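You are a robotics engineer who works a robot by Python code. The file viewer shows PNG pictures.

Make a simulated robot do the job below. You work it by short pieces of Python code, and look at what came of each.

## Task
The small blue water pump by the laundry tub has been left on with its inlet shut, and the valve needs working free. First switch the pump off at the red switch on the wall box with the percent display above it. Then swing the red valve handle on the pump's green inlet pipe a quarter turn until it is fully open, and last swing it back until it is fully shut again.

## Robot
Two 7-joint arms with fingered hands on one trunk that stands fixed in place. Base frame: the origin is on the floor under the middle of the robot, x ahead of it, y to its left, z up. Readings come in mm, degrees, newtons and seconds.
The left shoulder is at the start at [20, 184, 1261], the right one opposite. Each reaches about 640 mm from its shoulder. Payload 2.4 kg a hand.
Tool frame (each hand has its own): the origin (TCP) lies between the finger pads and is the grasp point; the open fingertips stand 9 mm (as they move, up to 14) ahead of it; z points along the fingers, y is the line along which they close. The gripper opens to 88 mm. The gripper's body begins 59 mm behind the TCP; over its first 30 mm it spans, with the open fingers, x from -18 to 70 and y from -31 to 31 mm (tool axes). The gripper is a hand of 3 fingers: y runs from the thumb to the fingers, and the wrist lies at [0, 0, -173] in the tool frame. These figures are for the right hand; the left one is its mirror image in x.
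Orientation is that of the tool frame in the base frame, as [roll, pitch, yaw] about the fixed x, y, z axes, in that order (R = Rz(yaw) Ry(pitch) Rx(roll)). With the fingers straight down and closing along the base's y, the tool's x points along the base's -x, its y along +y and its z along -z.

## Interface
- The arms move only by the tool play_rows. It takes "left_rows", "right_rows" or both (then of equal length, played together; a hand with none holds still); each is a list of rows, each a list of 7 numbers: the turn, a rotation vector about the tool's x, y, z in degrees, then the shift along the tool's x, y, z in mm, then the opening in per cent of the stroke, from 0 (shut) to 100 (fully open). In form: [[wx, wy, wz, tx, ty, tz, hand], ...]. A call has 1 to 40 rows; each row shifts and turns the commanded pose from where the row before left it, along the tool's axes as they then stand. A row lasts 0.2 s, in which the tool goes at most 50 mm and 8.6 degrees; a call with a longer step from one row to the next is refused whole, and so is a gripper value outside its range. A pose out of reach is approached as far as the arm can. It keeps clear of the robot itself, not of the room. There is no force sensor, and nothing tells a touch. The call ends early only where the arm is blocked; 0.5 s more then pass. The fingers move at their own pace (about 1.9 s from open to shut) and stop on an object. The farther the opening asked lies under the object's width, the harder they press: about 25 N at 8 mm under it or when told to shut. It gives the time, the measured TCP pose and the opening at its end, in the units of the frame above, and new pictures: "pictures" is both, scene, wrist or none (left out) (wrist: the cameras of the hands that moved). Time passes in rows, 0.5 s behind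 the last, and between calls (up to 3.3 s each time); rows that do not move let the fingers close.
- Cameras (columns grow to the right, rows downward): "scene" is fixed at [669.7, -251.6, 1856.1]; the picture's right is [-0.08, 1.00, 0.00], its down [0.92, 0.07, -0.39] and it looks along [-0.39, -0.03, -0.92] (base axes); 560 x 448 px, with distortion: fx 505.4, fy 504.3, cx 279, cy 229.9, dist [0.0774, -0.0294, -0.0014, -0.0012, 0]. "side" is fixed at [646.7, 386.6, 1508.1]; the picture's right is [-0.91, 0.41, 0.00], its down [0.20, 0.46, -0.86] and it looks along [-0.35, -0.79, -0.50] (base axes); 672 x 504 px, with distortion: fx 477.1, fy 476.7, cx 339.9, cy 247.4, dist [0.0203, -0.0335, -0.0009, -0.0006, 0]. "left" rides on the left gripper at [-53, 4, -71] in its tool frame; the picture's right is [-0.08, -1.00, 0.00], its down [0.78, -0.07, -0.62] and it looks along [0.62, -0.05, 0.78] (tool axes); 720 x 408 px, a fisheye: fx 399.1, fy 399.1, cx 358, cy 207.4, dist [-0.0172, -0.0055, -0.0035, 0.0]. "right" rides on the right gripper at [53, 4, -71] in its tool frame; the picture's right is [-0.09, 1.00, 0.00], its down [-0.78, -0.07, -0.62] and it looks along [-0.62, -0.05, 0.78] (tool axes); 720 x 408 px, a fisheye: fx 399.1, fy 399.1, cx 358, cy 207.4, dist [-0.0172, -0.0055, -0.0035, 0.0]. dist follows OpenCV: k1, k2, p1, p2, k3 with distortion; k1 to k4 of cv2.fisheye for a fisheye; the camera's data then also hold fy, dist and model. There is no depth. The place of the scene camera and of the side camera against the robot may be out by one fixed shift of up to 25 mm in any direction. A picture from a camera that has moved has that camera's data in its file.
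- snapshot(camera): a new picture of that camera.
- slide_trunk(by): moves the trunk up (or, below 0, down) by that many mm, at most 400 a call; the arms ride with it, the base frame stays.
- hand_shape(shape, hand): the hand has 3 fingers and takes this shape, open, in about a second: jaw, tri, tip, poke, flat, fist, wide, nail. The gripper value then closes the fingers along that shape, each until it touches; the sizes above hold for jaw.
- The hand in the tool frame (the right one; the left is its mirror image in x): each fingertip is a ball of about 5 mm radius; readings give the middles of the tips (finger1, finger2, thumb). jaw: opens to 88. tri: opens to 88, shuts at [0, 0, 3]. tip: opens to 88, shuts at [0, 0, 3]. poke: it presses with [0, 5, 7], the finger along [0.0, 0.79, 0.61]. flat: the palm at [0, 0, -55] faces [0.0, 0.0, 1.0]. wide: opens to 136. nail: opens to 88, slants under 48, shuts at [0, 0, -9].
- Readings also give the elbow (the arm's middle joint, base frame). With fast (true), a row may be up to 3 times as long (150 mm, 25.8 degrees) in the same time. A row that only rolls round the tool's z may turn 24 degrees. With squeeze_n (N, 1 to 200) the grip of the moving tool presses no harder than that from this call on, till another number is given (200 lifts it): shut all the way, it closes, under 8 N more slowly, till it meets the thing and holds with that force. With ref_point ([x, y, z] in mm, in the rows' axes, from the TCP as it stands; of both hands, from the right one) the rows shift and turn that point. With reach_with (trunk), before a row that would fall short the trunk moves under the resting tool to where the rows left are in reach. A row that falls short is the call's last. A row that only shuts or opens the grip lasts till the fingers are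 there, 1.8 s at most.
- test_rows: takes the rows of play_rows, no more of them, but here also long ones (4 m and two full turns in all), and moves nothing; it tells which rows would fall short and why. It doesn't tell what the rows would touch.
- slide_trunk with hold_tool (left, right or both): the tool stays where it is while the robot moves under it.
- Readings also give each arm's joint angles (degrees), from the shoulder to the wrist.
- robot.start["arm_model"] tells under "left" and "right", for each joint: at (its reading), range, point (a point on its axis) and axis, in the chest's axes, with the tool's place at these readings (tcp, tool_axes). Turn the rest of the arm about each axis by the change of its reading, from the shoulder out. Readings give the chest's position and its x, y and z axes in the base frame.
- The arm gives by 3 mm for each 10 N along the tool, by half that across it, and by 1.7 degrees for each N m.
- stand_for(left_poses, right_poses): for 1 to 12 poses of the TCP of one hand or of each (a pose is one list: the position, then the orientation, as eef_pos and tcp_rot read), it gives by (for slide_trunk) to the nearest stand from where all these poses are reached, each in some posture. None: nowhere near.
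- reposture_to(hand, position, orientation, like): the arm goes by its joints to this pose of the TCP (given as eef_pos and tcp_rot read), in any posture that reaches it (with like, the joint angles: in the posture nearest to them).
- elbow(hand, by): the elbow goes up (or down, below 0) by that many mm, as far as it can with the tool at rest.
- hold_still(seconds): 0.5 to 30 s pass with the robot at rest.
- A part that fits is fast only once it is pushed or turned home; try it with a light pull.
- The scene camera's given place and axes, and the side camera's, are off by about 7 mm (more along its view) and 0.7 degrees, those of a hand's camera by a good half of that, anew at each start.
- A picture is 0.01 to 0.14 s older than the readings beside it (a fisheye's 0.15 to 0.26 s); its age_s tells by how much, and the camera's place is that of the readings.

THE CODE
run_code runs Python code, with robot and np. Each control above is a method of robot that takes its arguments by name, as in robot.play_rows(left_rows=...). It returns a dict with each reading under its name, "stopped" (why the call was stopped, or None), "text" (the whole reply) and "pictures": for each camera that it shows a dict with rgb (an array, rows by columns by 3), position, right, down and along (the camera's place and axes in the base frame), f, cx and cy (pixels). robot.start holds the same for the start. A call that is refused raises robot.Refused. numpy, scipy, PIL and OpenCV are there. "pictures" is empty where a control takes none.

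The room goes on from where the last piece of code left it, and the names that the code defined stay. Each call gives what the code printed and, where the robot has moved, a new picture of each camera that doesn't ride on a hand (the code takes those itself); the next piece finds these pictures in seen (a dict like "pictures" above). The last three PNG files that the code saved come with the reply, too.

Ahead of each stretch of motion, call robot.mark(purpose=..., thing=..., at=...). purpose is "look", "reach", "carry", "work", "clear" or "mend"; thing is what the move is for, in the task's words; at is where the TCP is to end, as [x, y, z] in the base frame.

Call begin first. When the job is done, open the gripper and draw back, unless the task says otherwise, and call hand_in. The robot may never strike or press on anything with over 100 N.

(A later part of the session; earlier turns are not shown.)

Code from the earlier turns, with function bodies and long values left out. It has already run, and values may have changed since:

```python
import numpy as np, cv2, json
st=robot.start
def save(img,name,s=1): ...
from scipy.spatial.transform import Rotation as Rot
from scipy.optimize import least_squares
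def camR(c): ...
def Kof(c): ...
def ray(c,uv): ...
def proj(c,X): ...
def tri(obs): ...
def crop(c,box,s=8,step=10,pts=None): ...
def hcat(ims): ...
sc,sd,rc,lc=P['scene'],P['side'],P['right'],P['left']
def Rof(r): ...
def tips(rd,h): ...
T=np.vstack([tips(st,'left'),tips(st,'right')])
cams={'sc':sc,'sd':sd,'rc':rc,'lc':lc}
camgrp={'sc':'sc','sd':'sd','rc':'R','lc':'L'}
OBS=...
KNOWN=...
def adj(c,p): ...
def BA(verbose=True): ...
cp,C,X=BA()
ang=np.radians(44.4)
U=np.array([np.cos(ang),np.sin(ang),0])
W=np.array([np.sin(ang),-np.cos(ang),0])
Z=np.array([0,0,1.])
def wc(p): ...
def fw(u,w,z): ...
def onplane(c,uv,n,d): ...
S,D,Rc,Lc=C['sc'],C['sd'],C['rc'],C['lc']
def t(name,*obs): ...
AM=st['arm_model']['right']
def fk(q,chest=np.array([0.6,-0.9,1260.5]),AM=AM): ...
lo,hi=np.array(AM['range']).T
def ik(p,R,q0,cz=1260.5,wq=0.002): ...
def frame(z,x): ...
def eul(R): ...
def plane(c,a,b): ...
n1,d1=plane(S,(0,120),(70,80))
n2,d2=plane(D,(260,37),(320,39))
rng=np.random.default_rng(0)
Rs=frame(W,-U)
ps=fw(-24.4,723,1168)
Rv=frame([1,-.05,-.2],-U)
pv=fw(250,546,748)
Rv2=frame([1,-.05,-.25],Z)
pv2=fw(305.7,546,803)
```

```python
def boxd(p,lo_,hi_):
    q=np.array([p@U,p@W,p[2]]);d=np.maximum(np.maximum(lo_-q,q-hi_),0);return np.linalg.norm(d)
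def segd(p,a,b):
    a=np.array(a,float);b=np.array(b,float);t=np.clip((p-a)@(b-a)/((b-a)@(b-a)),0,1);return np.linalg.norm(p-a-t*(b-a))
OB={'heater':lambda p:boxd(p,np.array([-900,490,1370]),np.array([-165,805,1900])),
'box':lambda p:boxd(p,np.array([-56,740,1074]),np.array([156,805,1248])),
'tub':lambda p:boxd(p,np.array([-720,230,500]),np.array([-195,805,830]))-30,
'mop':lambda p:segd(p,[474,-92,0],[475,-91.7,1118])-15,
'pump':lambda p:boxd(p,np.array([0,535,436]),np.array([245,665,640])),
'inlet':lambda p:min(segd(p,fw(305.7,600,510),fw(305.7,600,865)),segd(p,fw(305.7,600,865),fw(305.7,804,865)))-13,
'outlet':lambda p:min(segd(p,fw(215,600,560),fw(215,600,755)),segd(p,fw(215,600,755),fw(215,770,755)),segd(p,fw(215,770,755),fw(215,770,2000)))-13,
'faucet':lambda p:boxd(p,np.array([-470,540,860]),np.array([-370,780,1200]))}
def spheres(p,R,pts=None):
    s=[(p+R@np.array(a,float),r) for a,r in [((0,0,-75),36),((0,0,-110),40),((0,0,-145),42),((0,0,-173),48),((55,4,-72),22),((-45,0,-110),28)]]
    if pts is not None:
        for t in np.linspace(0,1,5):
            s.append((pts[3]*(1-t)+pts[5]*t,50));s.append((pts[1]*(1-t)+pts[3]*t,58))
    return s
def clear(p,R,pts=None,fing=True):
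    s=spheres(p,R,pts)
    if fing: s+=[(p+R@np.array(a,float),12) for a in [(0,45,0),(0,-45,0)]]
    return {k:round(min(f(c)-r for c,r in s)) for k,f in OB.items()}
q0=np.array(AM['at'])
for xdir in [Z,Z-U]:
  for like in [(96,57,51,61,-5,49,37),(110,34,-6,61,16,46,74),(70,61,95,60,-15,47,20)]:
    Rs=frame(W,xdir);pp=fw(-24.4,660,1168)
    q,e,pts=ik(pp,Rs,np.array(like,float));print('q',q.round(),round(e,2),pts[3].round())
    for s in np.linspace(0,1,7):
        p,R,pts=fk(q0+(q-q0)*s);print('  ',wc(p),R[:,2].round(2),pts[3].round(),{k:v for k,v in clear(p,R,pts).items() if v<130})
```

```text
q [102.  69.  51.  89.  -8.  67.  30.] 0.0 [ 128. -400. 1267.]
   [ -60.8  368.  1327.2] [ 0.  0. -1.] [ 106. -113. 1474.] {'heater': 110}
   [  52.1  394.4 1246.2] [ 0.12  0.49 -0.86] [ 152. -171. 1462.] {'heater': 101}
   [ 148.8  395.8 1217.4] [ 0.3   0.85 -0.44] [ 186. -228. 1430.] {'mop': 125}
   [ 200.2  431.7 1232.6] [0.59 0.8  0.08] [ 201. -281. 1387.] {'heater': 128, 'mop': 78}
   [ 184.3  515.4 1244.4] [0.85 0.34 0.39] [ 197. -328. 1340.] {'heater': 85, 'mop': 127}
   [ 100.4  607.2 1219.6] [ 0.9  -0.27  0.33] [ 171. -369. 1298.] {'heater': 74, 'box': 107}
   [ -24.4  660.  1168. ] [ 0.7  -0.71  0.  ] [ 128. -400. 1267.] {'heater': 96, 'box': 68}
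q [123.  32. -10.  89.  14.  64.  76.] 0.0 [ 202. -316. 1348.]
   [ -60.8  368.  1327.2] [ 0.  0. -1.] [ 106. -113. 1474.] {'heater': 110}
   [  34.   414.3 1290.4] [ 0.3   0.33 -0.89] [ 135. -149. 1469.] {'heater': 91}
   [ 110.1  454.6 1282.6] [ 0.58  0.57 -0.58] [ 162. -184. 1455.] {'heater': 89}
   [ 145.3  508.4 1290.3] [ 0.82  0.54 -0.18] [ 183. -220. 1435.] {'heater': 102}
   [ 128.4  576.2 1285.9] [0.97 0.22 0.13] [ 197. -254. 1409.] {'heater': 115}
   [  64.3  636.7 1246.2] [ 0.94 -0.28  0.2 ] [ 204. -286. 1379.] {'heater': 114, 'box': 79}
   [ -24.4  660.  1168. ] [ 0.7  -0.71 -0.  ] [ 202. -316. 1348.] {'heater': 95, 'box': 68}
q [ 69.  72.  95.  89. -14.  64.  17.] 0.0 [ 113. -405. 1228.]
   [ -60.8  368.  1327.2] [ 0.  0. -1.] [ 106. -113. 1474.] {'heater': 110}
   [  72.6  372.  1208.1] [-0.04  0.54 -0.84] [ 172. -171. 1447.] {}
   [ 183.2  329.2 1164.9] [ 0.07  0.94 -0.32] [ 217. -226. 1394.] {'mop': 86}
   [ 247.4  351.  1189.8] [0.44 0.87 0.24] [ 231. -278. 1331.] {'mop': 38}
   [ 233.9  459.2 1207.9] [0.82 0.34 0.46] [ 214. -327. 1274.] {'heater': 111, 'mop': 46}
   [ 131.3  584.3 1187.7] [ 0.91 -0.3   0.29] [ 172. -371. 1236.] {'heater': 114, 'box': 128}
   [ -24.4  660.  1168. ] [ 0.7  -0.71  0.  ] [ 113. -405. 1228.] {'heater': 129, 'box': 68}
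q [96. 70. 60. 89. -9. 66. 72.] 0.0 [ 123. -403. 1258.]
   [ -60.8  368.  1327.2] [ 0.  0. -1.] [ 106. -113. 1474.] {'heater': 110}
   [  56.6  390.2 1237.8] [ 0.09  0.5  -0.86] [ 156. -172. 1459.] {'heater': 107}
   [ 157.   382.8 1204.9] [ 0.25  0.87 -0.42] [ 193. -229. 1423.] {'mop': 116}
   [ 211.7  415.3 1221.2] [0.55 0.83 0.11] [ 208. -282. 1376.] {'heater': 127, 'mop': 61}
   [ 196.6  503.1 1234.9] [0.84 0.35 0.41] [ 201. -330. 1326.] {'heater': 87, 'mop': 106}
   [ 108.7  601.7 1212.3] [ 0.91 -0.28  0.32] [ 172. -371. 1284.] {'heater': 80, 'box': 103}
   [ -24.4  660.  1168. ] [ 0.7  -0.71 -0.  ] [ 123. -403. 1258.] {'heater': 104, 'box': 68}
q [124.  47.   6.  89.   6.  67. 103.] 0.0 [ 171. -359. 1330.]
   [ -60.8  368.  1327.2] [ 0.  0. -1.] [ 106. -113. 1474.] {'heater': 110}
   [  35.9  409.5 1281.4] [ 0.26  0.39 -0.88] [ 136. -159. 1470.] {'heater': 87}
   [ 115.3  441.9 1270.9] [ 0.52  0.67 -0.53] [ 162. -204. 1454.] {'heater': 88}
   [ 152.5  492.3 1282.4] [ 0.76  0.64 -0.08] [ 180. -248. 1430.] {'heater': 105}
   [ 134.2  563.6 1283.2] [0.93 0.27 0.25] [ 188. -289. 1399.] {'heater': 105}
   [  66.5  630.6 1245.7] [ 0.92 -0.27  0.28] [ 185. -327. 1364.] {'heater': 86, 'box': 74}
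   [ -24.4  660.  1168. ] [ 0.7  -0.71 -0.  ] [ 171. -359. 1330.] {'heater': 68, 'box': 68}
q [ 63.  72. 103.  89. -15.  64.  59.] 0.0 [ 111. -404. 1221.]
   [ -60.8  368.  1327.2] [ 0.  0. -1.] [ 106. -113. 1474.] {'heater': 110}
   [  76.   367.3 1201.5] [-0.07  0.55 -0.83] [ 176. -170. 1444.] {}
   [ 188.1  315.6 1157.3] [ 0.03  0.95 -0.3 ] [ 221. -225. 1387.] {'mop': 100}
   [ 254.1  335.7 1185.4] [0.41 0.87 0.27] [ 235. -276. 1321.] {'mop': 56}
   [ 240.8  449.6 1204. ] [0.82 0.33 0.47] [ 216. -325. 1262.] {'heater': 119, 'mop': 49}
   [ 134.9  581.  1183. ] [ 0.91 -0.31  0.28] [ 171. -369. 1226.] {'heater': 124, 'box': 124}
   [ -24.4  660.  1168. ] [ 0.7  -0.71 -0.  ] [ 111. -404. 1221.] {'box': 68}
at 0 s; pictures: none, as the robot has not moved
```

```python
from scipy.spatial.transform import Slerp
def rows_from(poses,p0,R0):
    rows=[];p,R=np.array(p0,float),R0
    for pp,RR,g in poses:
        w=np.degrees(Rot.from_matrix(R.T@RR).as_rotvec());tt=R.T@(np.array(pp)-p)
        rows.append([*map(float,w),*map(float,tt),float(g)]);p,R=np.array(pp,float),RR
    return rows
def ease(n,k=0.25):
    # trapezoid speed profile
    tt=(np.arange(n)+.5)/n;v=np.minimum(1,np.minimum(tt,1-tt)/k);return np.cumsum(v)/v.sum()
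def line(p0,R0,p1,R1,n,g0,g1=None,k=0.25,ctrl=None):
    g1=g0 if g1 is None else g1
    sl=Slerp([0,1],Rot.from_matrix([R0,R1]));p0=np.array(p0,float);p1=np.array(p1,float)
    out=[]
    for s in np.clip(ease(n,k),0,1):
        p=p0+(p1-p0)*s if ctrl is None else (1-s)**2*p0+2*s*(1-s)*np.array(ctrl)+s*s*p1
        out.append((p,sl(s).as_matrix(),g0+(g1-g0)*s))
    return out
p0=np.array(st['right_eef_pos']);R0=Rof(st['right_tcp_rot'])
for xdir in [-U,-U-Z,Z-U,Z]:
    Rs=frame(W,xdir)
    ps=line(p0,R0,fw(-24.4,660,1168),Rs,28,100)
    r=robot.test_rows(right_rows=rows_from(ps,p0,R0))
    print(xdir,np.degrees(Rot.from_matrix(R0.T@Rs).magnitude()),r)
```

```text
[-0.71447268 -0.69966334 -0.        ] 98.13724102215569 {'stopped': None, 'text': 'every row is in reach\nright fingertips at the last pose, as now bent (base frame): [[441.0, -498.0, 1118.0], [453.0, -487.0, 1118.0], [446.0, -491.0, 1217.0]]', 'every row is in reach': '', 'right fingertips at the last pose, as now bent (base frame)': [[441.0, -498.0, 1118.0], [453.0, -487.0, 1118.0], [446.0, -491.0, 1217.0]], 'pictures': {}}
[-0.71447268 -0.69966334 -1.        ] 89.93188399955793 {'stopped': None, 'text': 'every row is in reach\nright fingertips at the last pose, as now bent (base frame): [[468.0, -472.0, 1127.0], [476.0, -464.0, 1138.0], [421.0, -516.0, 1203.0]]', 'every row is in reach': '', 'right fingertips at the last pose, as now bent (base frame)': [[468.0, -472.0, 1127.0], [476.0, -464.0, 1138.0], [421.0, -516.0, 1203.0]], 'pictures': {}}
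[-0.71447268 -0.69966334  1.        ] 119.59720627823545 {'stopped': None, 'text': 'every row is in reach\nright fingertips at the last pose, as now bent (base frame): [[418.0, -520.0, 1139.0], [426.0, -512.0, 1127.0], [472.0, -467.0, 1203.0]]', 'every row is in reach': '', 'right fingertips at the last pose, as now bent (base frame)': [[418.0, -520.0, 1139.0], [426.0, -512.0, 1127.0], [472.0, -467.0, 1203.0]], 'pictures': {}}
[0. 0. 1.] 148.15415995193197 {'stopped': None, 'text': 'right hand would fall short: row 9, 10, 11, 12, 13, 14, 15, 16, 17, 18, 19, 21 (row 9: joint 2, 5 at its end (1 is at the shoulder); short by 14.0 mm and 7.0 degrees; another posture of the arm reaches the last pose; with reach_with the robot looks for a place from which the rows are in reach)\nright fingertips at the last pose, as now bent (base frame): [[412.0, -526.0, 1176.0], [412.0, -526.0, 1160.0], [482.0, -456.0, 1167.0]]', 'right hand would fall short': 'row 9, 10, 11, 12, 13, 14, 15, 16, 17, 18, 19, 21 (row 9: joint 2, 5 at its end (1 is at the shoulder); short by 14.0 mm and 7.0 degrees; another posture of the arm reaches the last pose; with reach_with the robot looks for a place from which the rows are in reach)', 'right fingertips at the last pose, as now bent (base frame)': [[412.0, -526.0, 1176.0], [412.0, -526.0, 1160.0], [482.0, -456.0, 1167.0]], 'pictures': {}}
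at 0 s; pictures: scene, side
```

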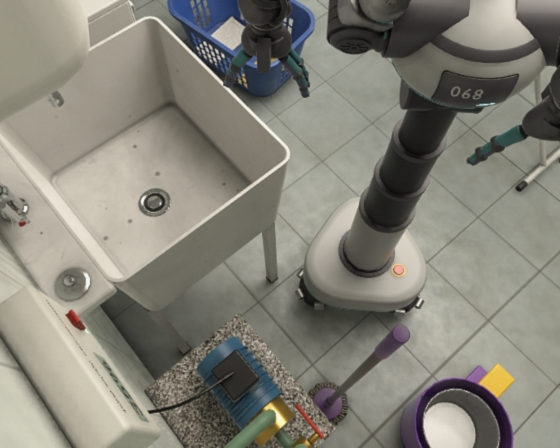

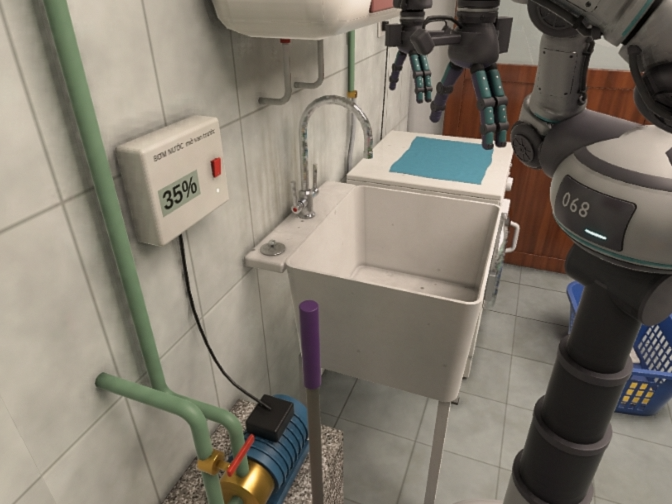

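```python
PIV=fw(305.7,545.5,747.5)
def valve_pose(th,r=52,dz=0,yaw0=45,yaw1=50,pit0=5,pit1=28,ins=5,piv=None):
    piv=PIV if piv is None else piv
    t_=np.radians(th);s=abs(th)/90
    h=-U*np.cos(t_)+Z*np.sin(t_)
    y=np.radians(yaw0+(yaw1-yaw0)*s);pt=np.radians(pit0+(pit1-pit0)*s)
    z=(U*np.sin(y)+W*np.cos(y))*np.cos(pt)-Z*np.sin(pt)
    R=frame(z,h)
    return piv+h*r+z*ins+Z*dz,R
def simtrack(poses,q,cz=1260.5):
    out=[]
    for p,R,g in poses:
        q,e,pts=ik(p,R,q,cz,wq=0.02);out.append((q,e,pts))
    return out
def via(pl,n_each,g):
    out=[]
    for (a,Ra),(b,Rb),n in zip(pl[:-1],pl[1:],n_each):
        out+=line(a,Ra,b,Rb,n,g,k=1e-6)
    return out
for nm,xd,mid in [('direct -U',-U,None),('direct Z-U',Z-U,None),('via +x, -U',-U,([.72,-.05,-.7],[-.6,-.5,-.6])),('via +x, Z-U',Z-U,([.72,-.05,-.7],[-.3,-1,-.3]))]:
    Rs=frame(W,xd);pl=[(p0,R0)]
    if mid: pl.append((fw(-10,500,1240),frame(*mid)))
    pl.append((fw(-24.4,660,1168),Rs))
    ps=via(pl,[6,6] if mid else [12],100)
    sm=simtrack(via(pl,[20,20] if mid else [40],100),q0)
    print(nm,sm[-1][0].round(),max(e for _,e,_ in sm).round(1))
    rows=rows_from(ps,p0,R0)
    for sg in (1,-1):
        r=robot.test_rows(right_rows=rows+[[0,0,sg*10,0,0,0,100]]*27)
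        print('   ',sg,r['text'].split('\n')[0][:200])
```

```text
direct -U [ 112.    8.  -36.   89. -155.  -54.   17.] 0.0
    1 right hand would fall short: row 32, 33, 34, 35, 36, 37, 38, 39 (row 32: joint 5, 7 at its end (1 is at the shoulder); short by 3.0 mm and 11.0 degrees; another posture of the arm reaches the last pos
    -1 every row is in reach
direct Z-U [  92.   -9.  -66.   89. -151.  -41.    6.] 2.7
    1 right hand would fall short: row 36, 37, 38, 39 (row 36: joint 5, 7 at its end (1 is at the shoulder); short by 3.0 mm and 6.0 degrees; another posture of the arm reaches the last pose; with reach_wit
    -1 right hand would fall short: row 36, 37, 38, 39 (row 36: joint 5, 7 at its end (1 is at the shoulder); short by 2.0 mm and 7.0 degrees; another posture of the arm reaches the last pose; with reach_wit
via +x, -U [  91.   -9.  -67.   89.   29.   40. -127.] 0.0
    1 every row is in reach
    -1 right hand would fall short: row 31, 32, 33, 34, 35, 36, 37, 38, 39 (row 31: joint 3, 7 at its end (1 is at the shoulder); short by 2.0 mm and 5.0 degrees; another posture of the arm reaches the last 
via +x, Z-U [  88.  -11.  -71.   89.   29.   38. -167.] 0.0
    1 every row is in reach
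    -1 right hand would fall short: row 27, 28, 29, 30, 31, 32, 33, 34, 35, 36, 37, 38, 39 (row 27: joint 3, 7 at its end (1 is at the shoulder); short by 2.0 mm and 10.0 degrees; another posture of the arm
at 0 s; pictures: scene, side
```

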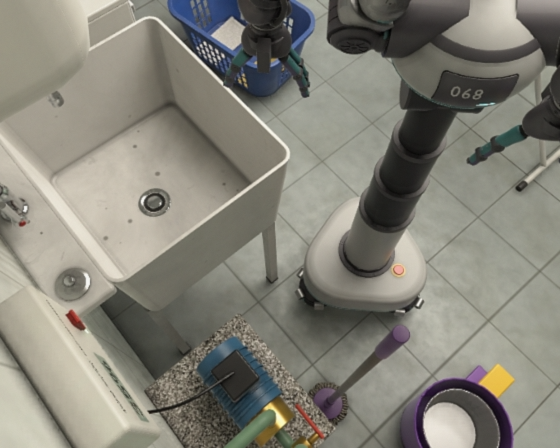

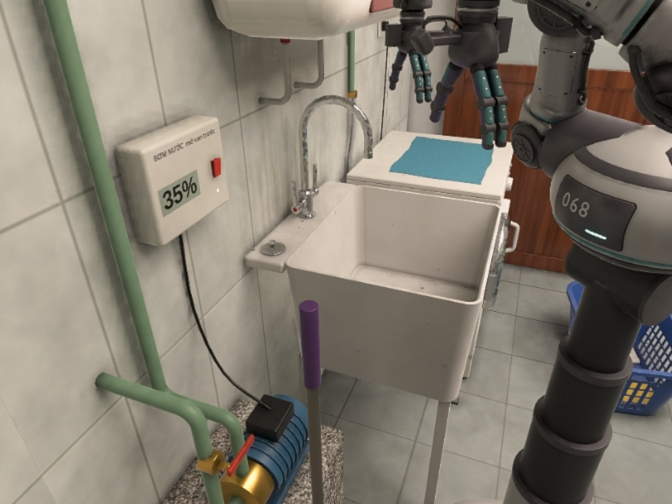

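```python
def bez(pa,Ra,pc,Rc_,pb,Rb,n,g0,g1=None,k=0.25):
    g1=g0 if g1 is None else g1
    s1=Slerp([0,1],Rot.from_matrix([Ra,Rc_]));s2=Slerp([0,1],Rot.from_matrix([Rc_,Rb]));out=[]
    for s in np.clip(ease(n,k),0,1):
        R=Slerp([0,1],Rot.concatenate([s1(s),s2(s)]))(s).as_matrix()
        out.append(((1-s)**2*np.array(pa)+2*s*(1-s)*np.array(pc)+s*s*np.array(pb),R,g0+(g1-g0)*s))
    return out
def mx(rows): a=np.array(rows);return np.linalg.norm(a[:,:3],axis=1).max().round(1),np.linalg.norm(a[:,3:6],axis=1).max().round(1)
Rs=frame(W,-Z);ppre=fw(-25.5,665,1168)
Rm=frame([.72,.2,-.62],[-.65,0,-.75]);pm=fw(10,500,1225)
path1=bez(p0,R0,pm,Rm,ppre,Rs,22,100,k=0.2)
rows=rows_from(path1,p0,R0);print(mx(rows))
sm=simtrack(path1,q0)
for (p,R,g),(q,e,pts) in list(zip(path1,sm))[::2]: print(wc(p),q.round(),round(e,1),{k:v for k,v in clear(p,R,pts).items() if v<130})
for sg in (1,-1):
    print(sg,robot.test_rows(right_rows=rows+[[0,0,sg*15,0,0,0,100]]*18)['text'].split('\n')[0][:200])
```

```text
(np.float64(7.1), np.float64(20.1))
[ -59.8  368.6 1325.9] [ 161.  -23.  -64.  102. -153.   90.   26.] 0.0 {'heater': 110}
[ -52.9  382.4 1315.5] [ 162.  -21.  -63.  104. -148.   85.   25.] 0.0 {'heater': 102}
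[ -40.8  410.2 1295.7] [ 162.  -18.  -61.  108. -140.   75.   22.] 0.0 {'heater': 88}
[ -30.   442.  1274.7] [ 162.  -13.  -58.  112. -129.   63.   15.] 0.0 {'heater': 74}
[ -21.9  474.6 1254.9] [ 162.   -7.  -53.  116. -115.   49.    4.] 0.0 {'heater': 63}
[ -16.6  508.  1236.3] [161.   1. -48. 118. -94.  38. -15.] 0.0 {'heater': 57}
[ -13.9  542.2 1218.8] [152.   3. -47. 119. -62.  42. -38.] 0.0 {'heater': 66}
[ -14.   577.2 1202.5] [139.   3. -47. 116. -35.  50. -49.] 0.0 {'heater': 92}
[ -16.9  613.1 1187.4] [126.   3. -44. 109. -11.  54. -54.] 0.0 {'heater': 125, 'box': 103}
[ -21.7  646.  1174.8] [115.   3. -43.  97.  12.  53. -60.] 0.0 {'box': 78}
[ -25.   662.9 1168.7] [109.   4. -42.  89.  25.  51. -65.] 0.0 {'box': 66}
1 every row is in reach
-1 every row is in reach
at 0 s; pictures: scene, side
```

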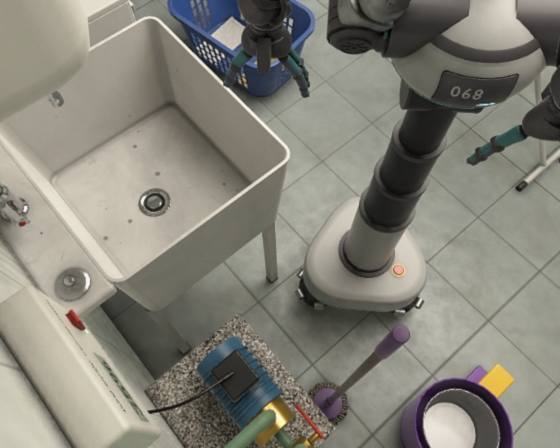

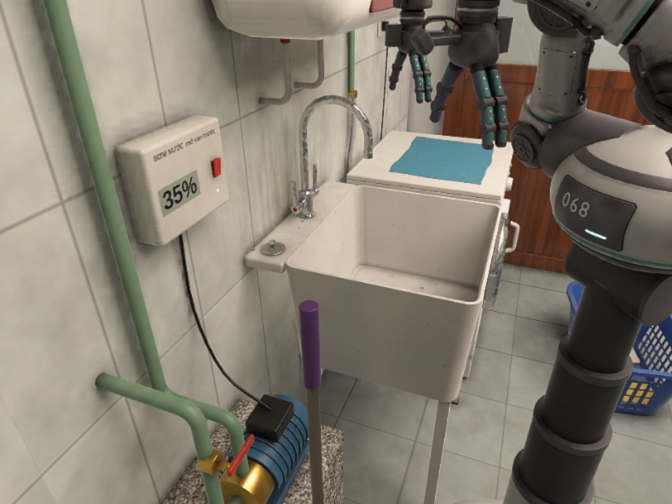

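```python
def valve_pose(th,r=52,dz=0,yaw0=48,yaw1=52,pit0=5,pit1=25,ins=5,piv=None):
    piv=PIV if piv is None else piv
    t_=np.radians(th);s=abs(th)/90
    h=-U*np.cos(t_)+Z*np.sin(t_)
    y=np.radians(yaw0+(yaw1-yaw0)*s);pt=np.radians(pit0+(pit1-pit0)*s)
    z=(U*np.sin(y)+W*np.cos(y))*np.cos(pt)-Z*np.sin(pt)
    R=frame(z,-h)
    return piv+h*r+z*ins+Z*dz,R
DZ=340
pv0,Rv0=valve_pose(0,dz=DZ)
ppv=pv0-U*75-W*45+Z*5
seq=path1[1::2]+[(fw(-25.5,728,1168),Rs,100),(fw(-20,690,1168),Rs,100)]
seq+=bez(fw(-20,690,1168),Rs,fw(20,540,1140),Slerp([0,1],Rot.from_matrix([Rs,Rv0]))(.5).as_matrix(),ppv,Rv0,8,100)
seq+=[(pv0,Rv0,100)]
for sg in (1,-1):
    s2=seq+[(*valve_pose(sg*a,dz=DZ),100) for a in (15,30,45,60,75,93,60,30,0)]
    print(sg,robot.test_rows(right_rows=rows_from(s2,p0,R0))['text'].split('\n')[0][:300])
    sm=simtrack(s2,q0)
    for (p,R,g),(q,e,pts) in list(zip(s2,sm))[12:]: print(wc(p-Z*DZ),q.round(),round(e,1),{k:v for k,v in clear(p-Z*DZ,R,pts-Z*DZ,fing=False).items() if v<80})
```

```text
1 every row is in reach
[-20. 690. 828.] [103.   5. -46.  77.  30.  43. -66.] 0.0 {'tub': 59}
[-16.5 677.7 825.6] [106.   5. -44.  82.  25.  45. -61.] 0.0 {'tub': 59}
[ -3.3 643.2 818.1] [115.   4. -37.  95.  15.  52. -50.] 0.0 {'tub': 59}
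[ 20.3 602.6 807.1] [122.   7. -29. 107.   6.  58. -40.] 0.0 {'tub': 59}
[ 50.6 568.5 795. ] [126.  11. -22. 113.  -1.  64. -31.] 0.0 {'tub': 59}
[ 87.7 540.6 781.8] [126.  15. -14. 115.  -8.  68. -22.] 0.0 {'tub': 59}
[131.7 519.1 767.5] [120.  19.  -5. 111. -13.  71. -13.] 0.0 {'tub': 59}
[169.1 507.  756. ] [114.  19.   2. 104. -17.  73.  -5.] 0.0 {'tub': 59}
[182.4 503.8 752.1] [111.  19.   5. 101. -18.  73.  -2.] 0.0 {'tub': 59, 'mop': 73}
[257.4 548.8 747.1] [100.  12.  10.  69. -14.  53.   1.] 0.0 {'tub': 59, 'mop': 35, 'outlet': 53}
[259.2 548.8 760.2] [105.   7.   2.  72. -12.  49. -10.] 0.0 {'tub': 59, 'mop': 34, 'outlet': 53}
[264.4 548.7 772.5] [108.   2.  -6.  73. -12.  44. -20.] 0.0 {'tub': 59, 'mop': 37, 'outlet': 56}
[272.6 548.6 783. ] [110.  -4. -13.  72. -14.  38. -28.] 0.0 {'tub': 59, 'mop': 43, 'outlet': 60}
[283.4 548.5 791. ] [111.  -7. -17.  68. -19.  32. -33.] 0.0 {'tub': 59, 'mop': 50, 'inlet': 75, 'outlet': 65}
[295.9 548.4 795.9] [110.  -9. -19.  63. -28.  26. -35.] 0.0 {'tub': 59, 'mop': 50, 'inlet': 66, 'outlet': 71}
[312.  548.3 797.3] [108.  -7. -16.  54. -47.  17. -32.] 0.0 {'tub': 59, 'mop': 37, 'inlet': 55, 'outlet': 78}
[283.4 548.5 791. ] [111.  -7. -17.  68. -19.  32. -33.] 0.0 {'tub': 59, 'mop': 50, 'inlet': 75, 'outlet': 65}
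[264.4 548.7 772.5] [108.   2.  -6.  73. -12.  44. -21.] 0.0 {'tub': 59, 'mop': 37, 'outlet': 56}
[257.4 548.8 747.1] [100.  11.   8.  69. -13.  53.   3.] 0.0 {'tub': 59, 'mop': 35, 'outlet': 53}
-1 every row is in reach
[-20. 690. 828.] [103.   5. -46.  77.  30.  43. -66.] 0.0 {'tub': 59}
[-16.5 677.7 825.6] [106.   5. -44.  82.  25.  45. -61.] 0.0 {'tub': 59}
[ -3.3 643.2 818.1] [115.   4. -37.  95.  15.  52. -50.] 0.0 {'tub': 59}
[ 20.3 602.6 807.1] [122.   7. -29. 107.   6.  58. -40.] 0.0 {'tub': 59}
[ 50.6 568.5 795. ] [126.  11. -22. 113.  -1.  64. -31.] 0.0 {'tub': 59}
[ 87.7 540.6 781.8] [126.  15. -14. 115.  -8.  68. -22.] 0.0 {'tub': 59}
[131.7 519.1 767.5] [120.  19.  -5. 111. -13.  71. -13.] 0.0 {'tub': 59}
[169.1 507.  756. ] [114.  19.   2. 104. -17.  73.  -5.] 0.0 {'tub': 59}
[182.4 503.8 752.1] [111.  19.   5. 101. -18.  73.  -2.] 0.0 {'tub': 59, 'mop': 73}
[257.4 548.8 747.1] [100.  12.  10.  69. -14.  53.   1.] 0.0 {'tub': 59, 'mop': 35, 'outlet': 53}
[259.2 548.8 733.3] [ 97.  17.  18.  67. -18.  47.  19.] 0.0 {'tub': 59, 'mop': 44, 'pump': 65, 'outlet': 52}
[264.4 548.7 720.5] [ 94.  19.  25.  64. -20.  41.  32.] 0.0 {'tub': 56, 'mop': 55, 'pump': 52, 'outlet': 50}
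[272.6 548.6 709.4] [ 91.  20.  31.  59. -20.  34.  41.] 0.0 {'tub': 54, 'mop': 63, 'pump': 47, 'outlet': 49}
[283.4 548.5 700.9] [ 88.  19.  36.  53. -19.  27.  47.] 0.0 {'tub': 54, 'mop': 56, 'pump': 46, 'inlet': 74, 'outlet': 49}
[295.9 548.4 695.4] [ 85.  16.  39.  45. -16.  19.  52.] 0.0 {'tub': 55, 'mop': 50, 'pump': 50, 'inlet': 60, 'outlet': 50}
[312.  548.3 693.4] [82. 10. 40. 31. -8.  7. 56.] 0.0 {'tub': 57, 'mop': 37, 'pump': 55, 'inlet': 43, 'outlet': 54}
[283.4 548.5 700.9] [ 88.  18.  34.  53. -19.  27.  49.] 0.0 {'tub': 55, 'mop': 56, 'pump': 46, 'inlet': 74, 'outlet': 49}
[264.4 548.7 720.5] [ 94.  19.  24.  64. -20.  41.  33.] 0.0 {'tub': 57, 'mop': 55, 'pump': 52, 'outlet': 50}
[257.4 548.8 747.1] [100.  11.   8.  69. -14.  53.   2.] 0.0 {'tub': 59, 'mop': 35, 'outlet': 53}
at 0 s; pictures: scene, side
```

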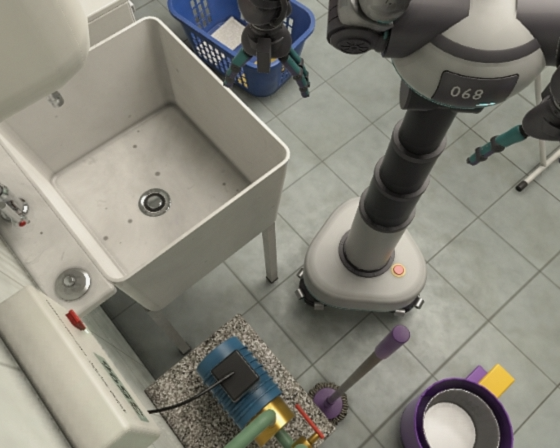

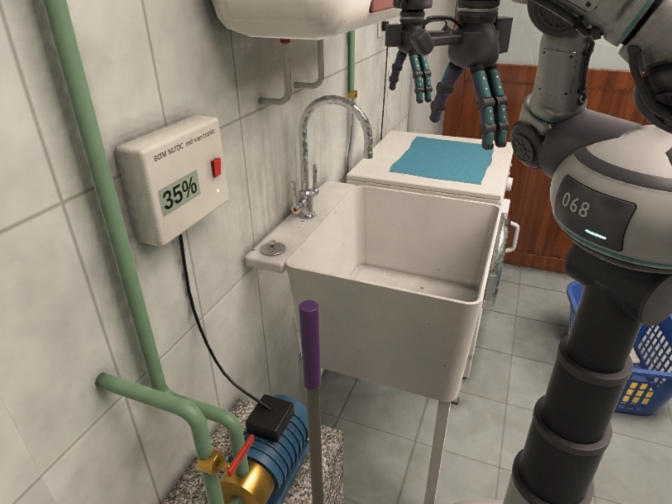

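```python
robot.mark(purpose='reach',thing='red switch on the wall box',at=ppre.round().tolist())
r=robot.hand_shape(shape='poke',hand='right');print(r['text'])
CMD=[p0.copy(),R0.copy()]
def state(r):
    p=np.array(r['right_eef_pos']);R=Rof(r['right_tcp_rot'])
    print('t',r['t'],'stopped',r['stopped'],'tcp',wc(p),'cmd',wc(CMD[0]),'err uwz',wc(p-CMD[0]),'rot err',np.degrees(Rot.from_matrix(CMD[1].T@R).as_rotvec()).round(2))
    print('gap',r['right_finger_gap'],'tips',r['right_fingertips'],'q',r['right_joint angles'],'elbow',r['right_elbow'],'chest',r.get('chest position'))
def play(poses,pictures='wrist',**kw):
    global last
    rows=rows_from(poses,*CMD)
    r=robot.play_rows(right_rows=rows,pictures=pictures,**kw)
    CMD[0],CMD[1]=np.array(poses[-1][0],float),poses[-1][1]
    last=r;state(r)
    if r['stopped'] or 'short' in r['text']: print(r['text'])
    return r
r=play(path1)
print(r['text'])
w1=robot.snapshot(camera='right')['pictures']['right']
save(w1['rgb'],'w.png',2)
```

```text
t: 1.6
left_eef_pos: [326.2, -11.5, 1358.1]
left_tcp_rot: [-180.0, -0.1, -179.9]
left_finger_gap: 88.1
left_shape: jaw
left_fingertips: [[-7.7, 49.3, 3.2], [7.8, 48.2, 3.1], [0.0, -50.5, 3.1]]
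left_joint angles: [134.6, -7.9, 81.1, 37.6, 130.4, 115.2, -38.7]
left_elbow: [190.2, 123.5, 1419.7]
right_eef_pos: [213.3, -304.6, 1327.2]
right_tcp_rot: [180.0, 0.1, -179.9]
right_finger_gap: 0.2
right_shape: poke
right_fingertips: [[8.2, 6.8, -19.7], [-8.0, 6.2, -19.2], [-0.1, 5.7, 1.0]]
right_joint angles: [160.9, -23.1, -65.0, 101.9, -153.1, 90.8, 26.3]
right_elbow: [103.6, -112.3, 1471.7]
trunk travel left (down, up): [-474.0, 356.0]
chest position: [0.6, -0.9, 1260.5]
chest axes: [[1.0, 0.0, -0.0002], [0.0, 1.0, 0.0001], [0.0002, -0.0001, 1.0]]
t 6.4 stopped None tcp [ -25.3  665.1 1166.7] cmd [ -25.5  665.  1168. ] err uwz [ 0.2  0.1 -1.3] rot err [0.1  0.2  0.01]
gap 0.2 tips [[7.5, 7.1, -22.5], [-7.9, 7.4, -21.7], [0.6, -0.3, 2.6]] q [107.0, 3.3, -43.7, 87.3, 27.1, 49.5, -64.5] elbow [253.9, -216.0, 1307.7] chest [0.7, -0.9, 1260.1]
t: 6.4
left_eef_pos: [326.6, -11.6, 1357.8]
left_tcp_rot: [-180.0, -0.1, -179.9]
left_finger_gap: 88.1
left_shape: jaw
left_fingertips: [[-7.7, 49.3, 3.2], [7.8, 48.2, 3.1], [0.0, -50.5, 3.1]]
left_joint angles: [134.5, -8.1, 81.1, 37.2, 130.4, 115.3, -39.0]
left_elbow: [188.6, 128.5, 1419.8]
right_eef_pos: [447.3, -492.9, 1166.7]
right_tcp_rot: [177.9, 89.8, 132.2]
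right_finger_gap: 0.2
right_shape: poke
right_fingertips: [[7.5, 7.1, -22.5], [-7.9, 7.4, -21.7], [0.6, -0.3, 2.6]]
right_joint angles: [107.0, 3.3, -43.7, 87.3, 27.1, 49.5, -64.5]
right_elbow: [253.9, -216.0, 1307.7]
right joints allow a turn about the tool's z of: [330.0, -270.0]
trunk travel left (down, up): [-474.0, 356.0]
chest position: [0.7, -0.9, 1260.1]
chest axes: [[1.0, 0.0, -0.0003], [0.0, 1.0, 0.0001], [0.0003, -0.0001, 1.0]]
at 6 s; pictures: scene, side, w.png
```

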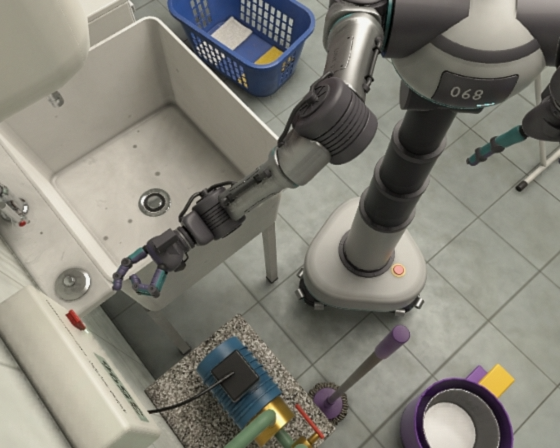

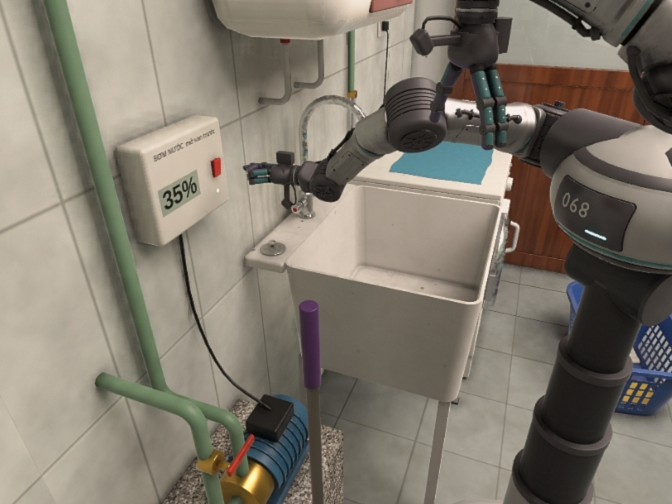

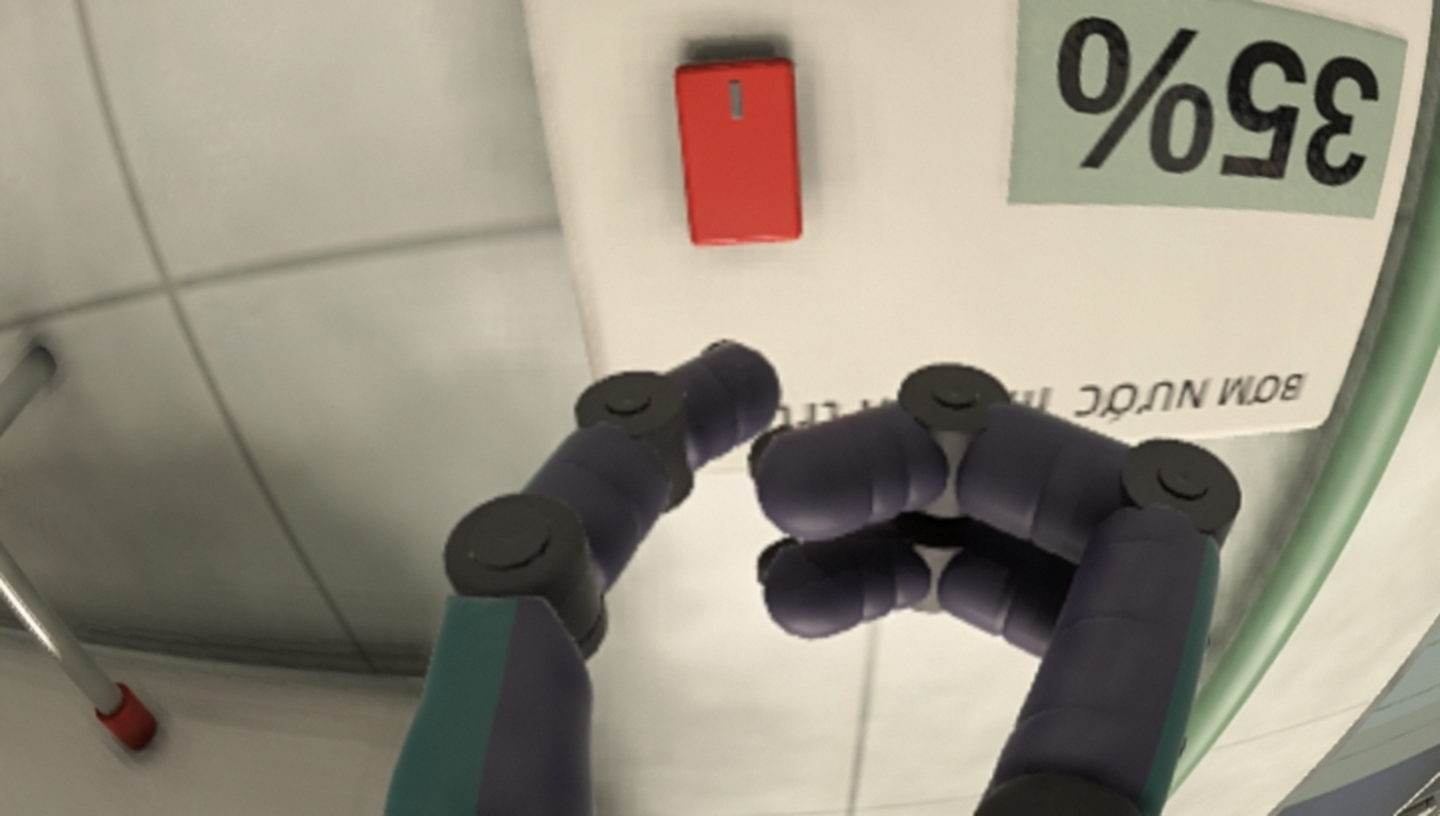

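```python
cams['w1']=w1;camgrp['w1']='R'
OBS['dTR']['w1']=(503.8,101.2);OBS['dTL']['w1']=(686.8,108.8);OBS['dBL']['w1']=(703.8,20.2);OBS['w2']['w1']=(85.2,143.2)
OBS['swTF']={'w1':(345.8,122.3),'sc':(71,308.5),'sd':(220.3,157.3)}
OBS['swTN']={'w1':(400.8,119.2),'sc':(79,320),'sd':(213.5,161)}
OBS['swBN']={'w1':(395.8,28.8),'sc':(85.5,327.5),'sd':(214.5,177)}
OBS['swBF']={'w1':(337.8,33.8),'sd':(220.3,173.5)}
cp,C,X=BA(False)
print({g:v.round(2) for g,v in cp.items()})
for n in ['swTF','swTN','swBN','swBF','dTR','dTL','dBL','w2','htip','hroot','moptop']: print(n,wc(X[n]),{k:(proj(C[k],X[n])-uv).round(1).tolist() for k,uv in OBS[n].items()})
Tn=tips(last,'right');print([wc(a) for a in Tn])
hcat([crop(seen['side'],(205,145,285,205),9,pts=proj(C['sd'],Tn)),crop(seen['scene'],(100,250,170,310),9,pts=proj(C['sc'],Tn))]).save('a.png')
crop(w1,(280,0,480,330),4,20,pts=proj(C['w1'],Tn)).save('b.png')
```

```text
{'sc': array([ -0.47,  -0.59,   0.08,  -8.91, -19.79,  14.97]), 'sd': array([-0.1 ,  0.16, -0.37,  5.49,  5.94,  9.26]), 'R': array([-0.17, -0.32, -0.28, -1.59, -0.78, -4.03]), 'L': array([-0.46, -0.52, -0.43,  1.21,  0.83, -0.11])}
swTF [ -33.3  731.6 1177.2] {'w1': [-0.0, 0.0], 'sc': [0.0, -0.0], 'sd': [-0.1, 0.0]}
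swTN [ -12.   731.9 1177.7] {'w1': [-0.1, -0.0], 'sc': [0.2, 0.5], 'sd': [0.3, -0.5]}
swBN [ -12.   735.8 1142.4] {'w1': [-0.1, 0.1], 'sc': [0.2, 0.8], 'sd': [0.2, 0.2]}
swBF [ -33.   736.5 1142.8] {'w1': [0.0, -0.0], 'sd': [0.0, -0.1]}
dTR [  32.9  740.4 1175.4] {'sc': [-1.1, -0.8], 'sd': [-0.0, 0.3], 'w1': [0.2, -0.0]}
dTL [ 143.3  739.5 1175.8] {'sc': [-0.3, -0.2], 'rc': [-0.3, -0.1], 'sd': [-0.4, 0.2], 'w1': [0.2, 0.1]}
dBL [ 142.6  739.4 1126.1] {'sc': [1.0, -0.0], 'rc': [0.3, 0.5], 'sd': [0.2, -0.1], 'w1': [-0.3, -0.1]}
w2 [-225.4  803.5 1200.4] {'rc': [-0.0, -0.0], 'sd': [-0.1, 0.1], 'w1': [-0.0, 0.0]}
htip [238.4 546.3 750.7] {'sc': [-0.2, 0.0], 'sd': [0.2, 0.1], 'rc': [0.1, 0.2]}
hroot [317.3 545.5 750.1] {'sc': [-0.0, 0.1], 'sd': [0.1, -0.0]}
moptop [ 276.   397.9 1119.4] {'sc': [-0.0, 0.1], 'sd': [0.1, -0.0]}
[array([ -18.1,  642.6, 1159.3]), array([ -17.8,  643.5, 1174.7]), array([ -25.6,  667.7, 1166.1])]
at 6 s; pictures: a.png, b.png
```

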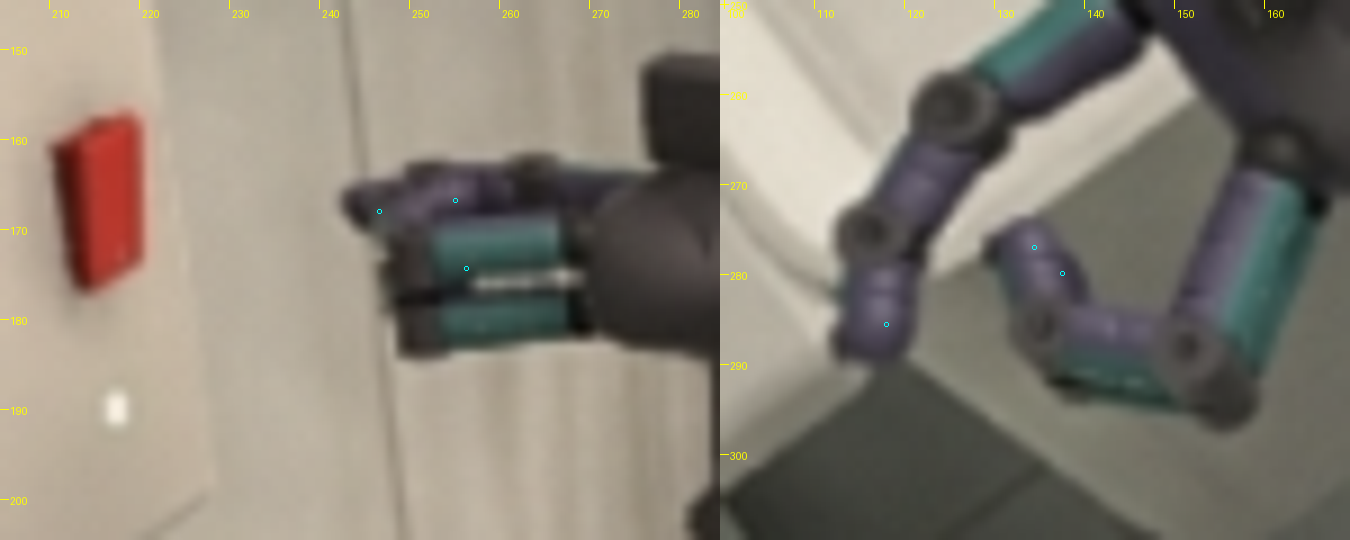

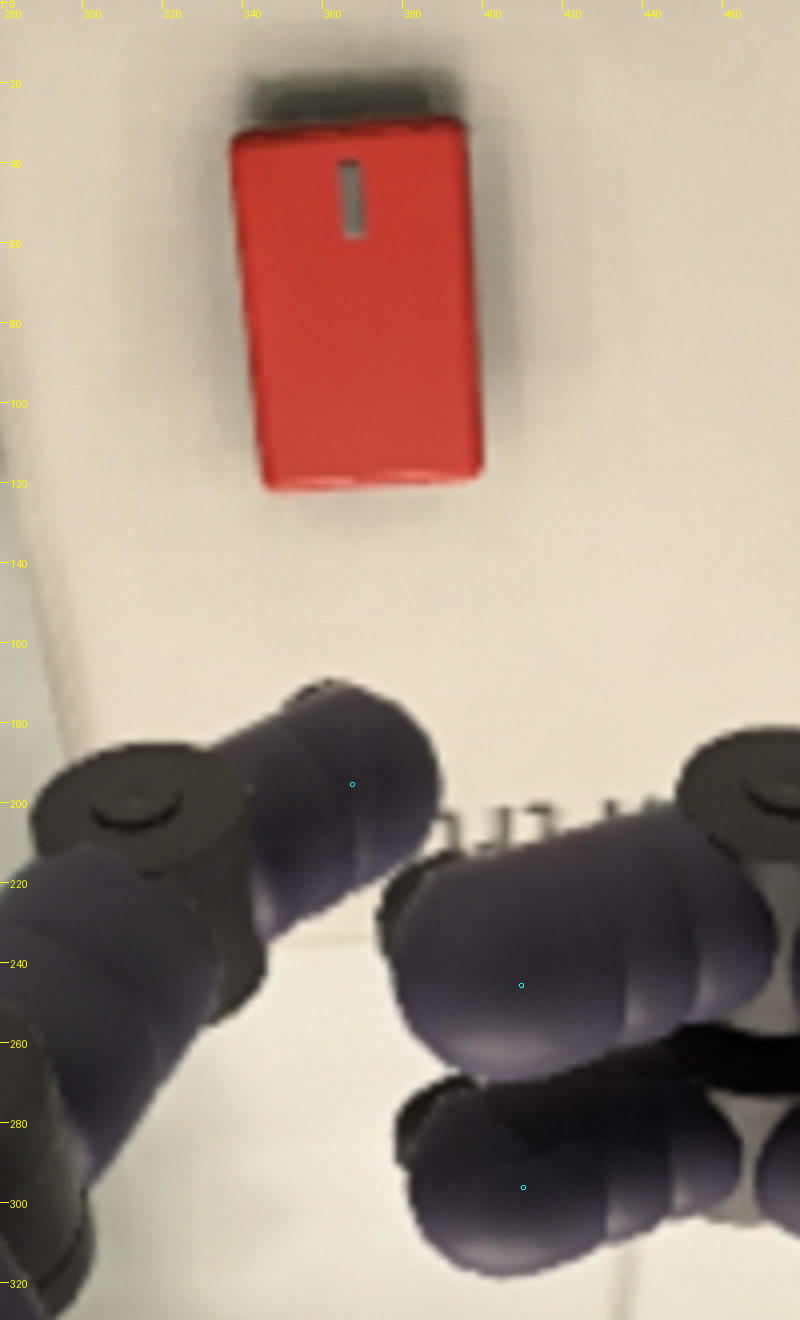

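```python
pa=fw(-21.8,716,1172.5);pb=fw(-21.8,729.5,1172.5)
robot.mark(purpose='work',thing='red switch on the wall box',at=pb.round().tolist())
ps=[(fw(-24.5,672,1169.2),Rs,100),(fw(-23.2,686,1171),Rs,100),(fw(-22.2,700,1172.2),Rs,100),(fw(-21.8,711,1172.5),Rs,100)]+[(fw(-21.8,w,1172.5),Rs,100) for w in (718,722.5,725.5,727.8,729.5)]
r=play(ps)
w2=robot.snapshot(camera='right')['pictures']['right']
sd2=robot.snapshot(camera='side')['pictures']['side']
save(w2['rgb'],'w.png',2)
hcat([crop(sd,(190,140,250,210),10),crop(sd2,(190,140,250,210),10)]).save('a.png')
```

```text
t 8.7 stopped None tcp [ -23.3  725.1 1171.9] cmd [ -21.8  729.5 1172.5] err uwz [-1.5 -4.4 -0.6] rot err [ 0.1   0.2  -0.03]
gap 0.2 tips [[7.5, 7.1, -22.5], [-7.9, 7.4, -21.7], [0.5, 2.8, 1.2]] q [98.5, 13.6, -45.7, 57.9, 32.2, 33.5, -72.0] elbow [246.9, -258.5, 1278.2] chest [-1.5, 1.8, 1260.6]
at 9 s; pictures: scene, side, w.png, a.png
```

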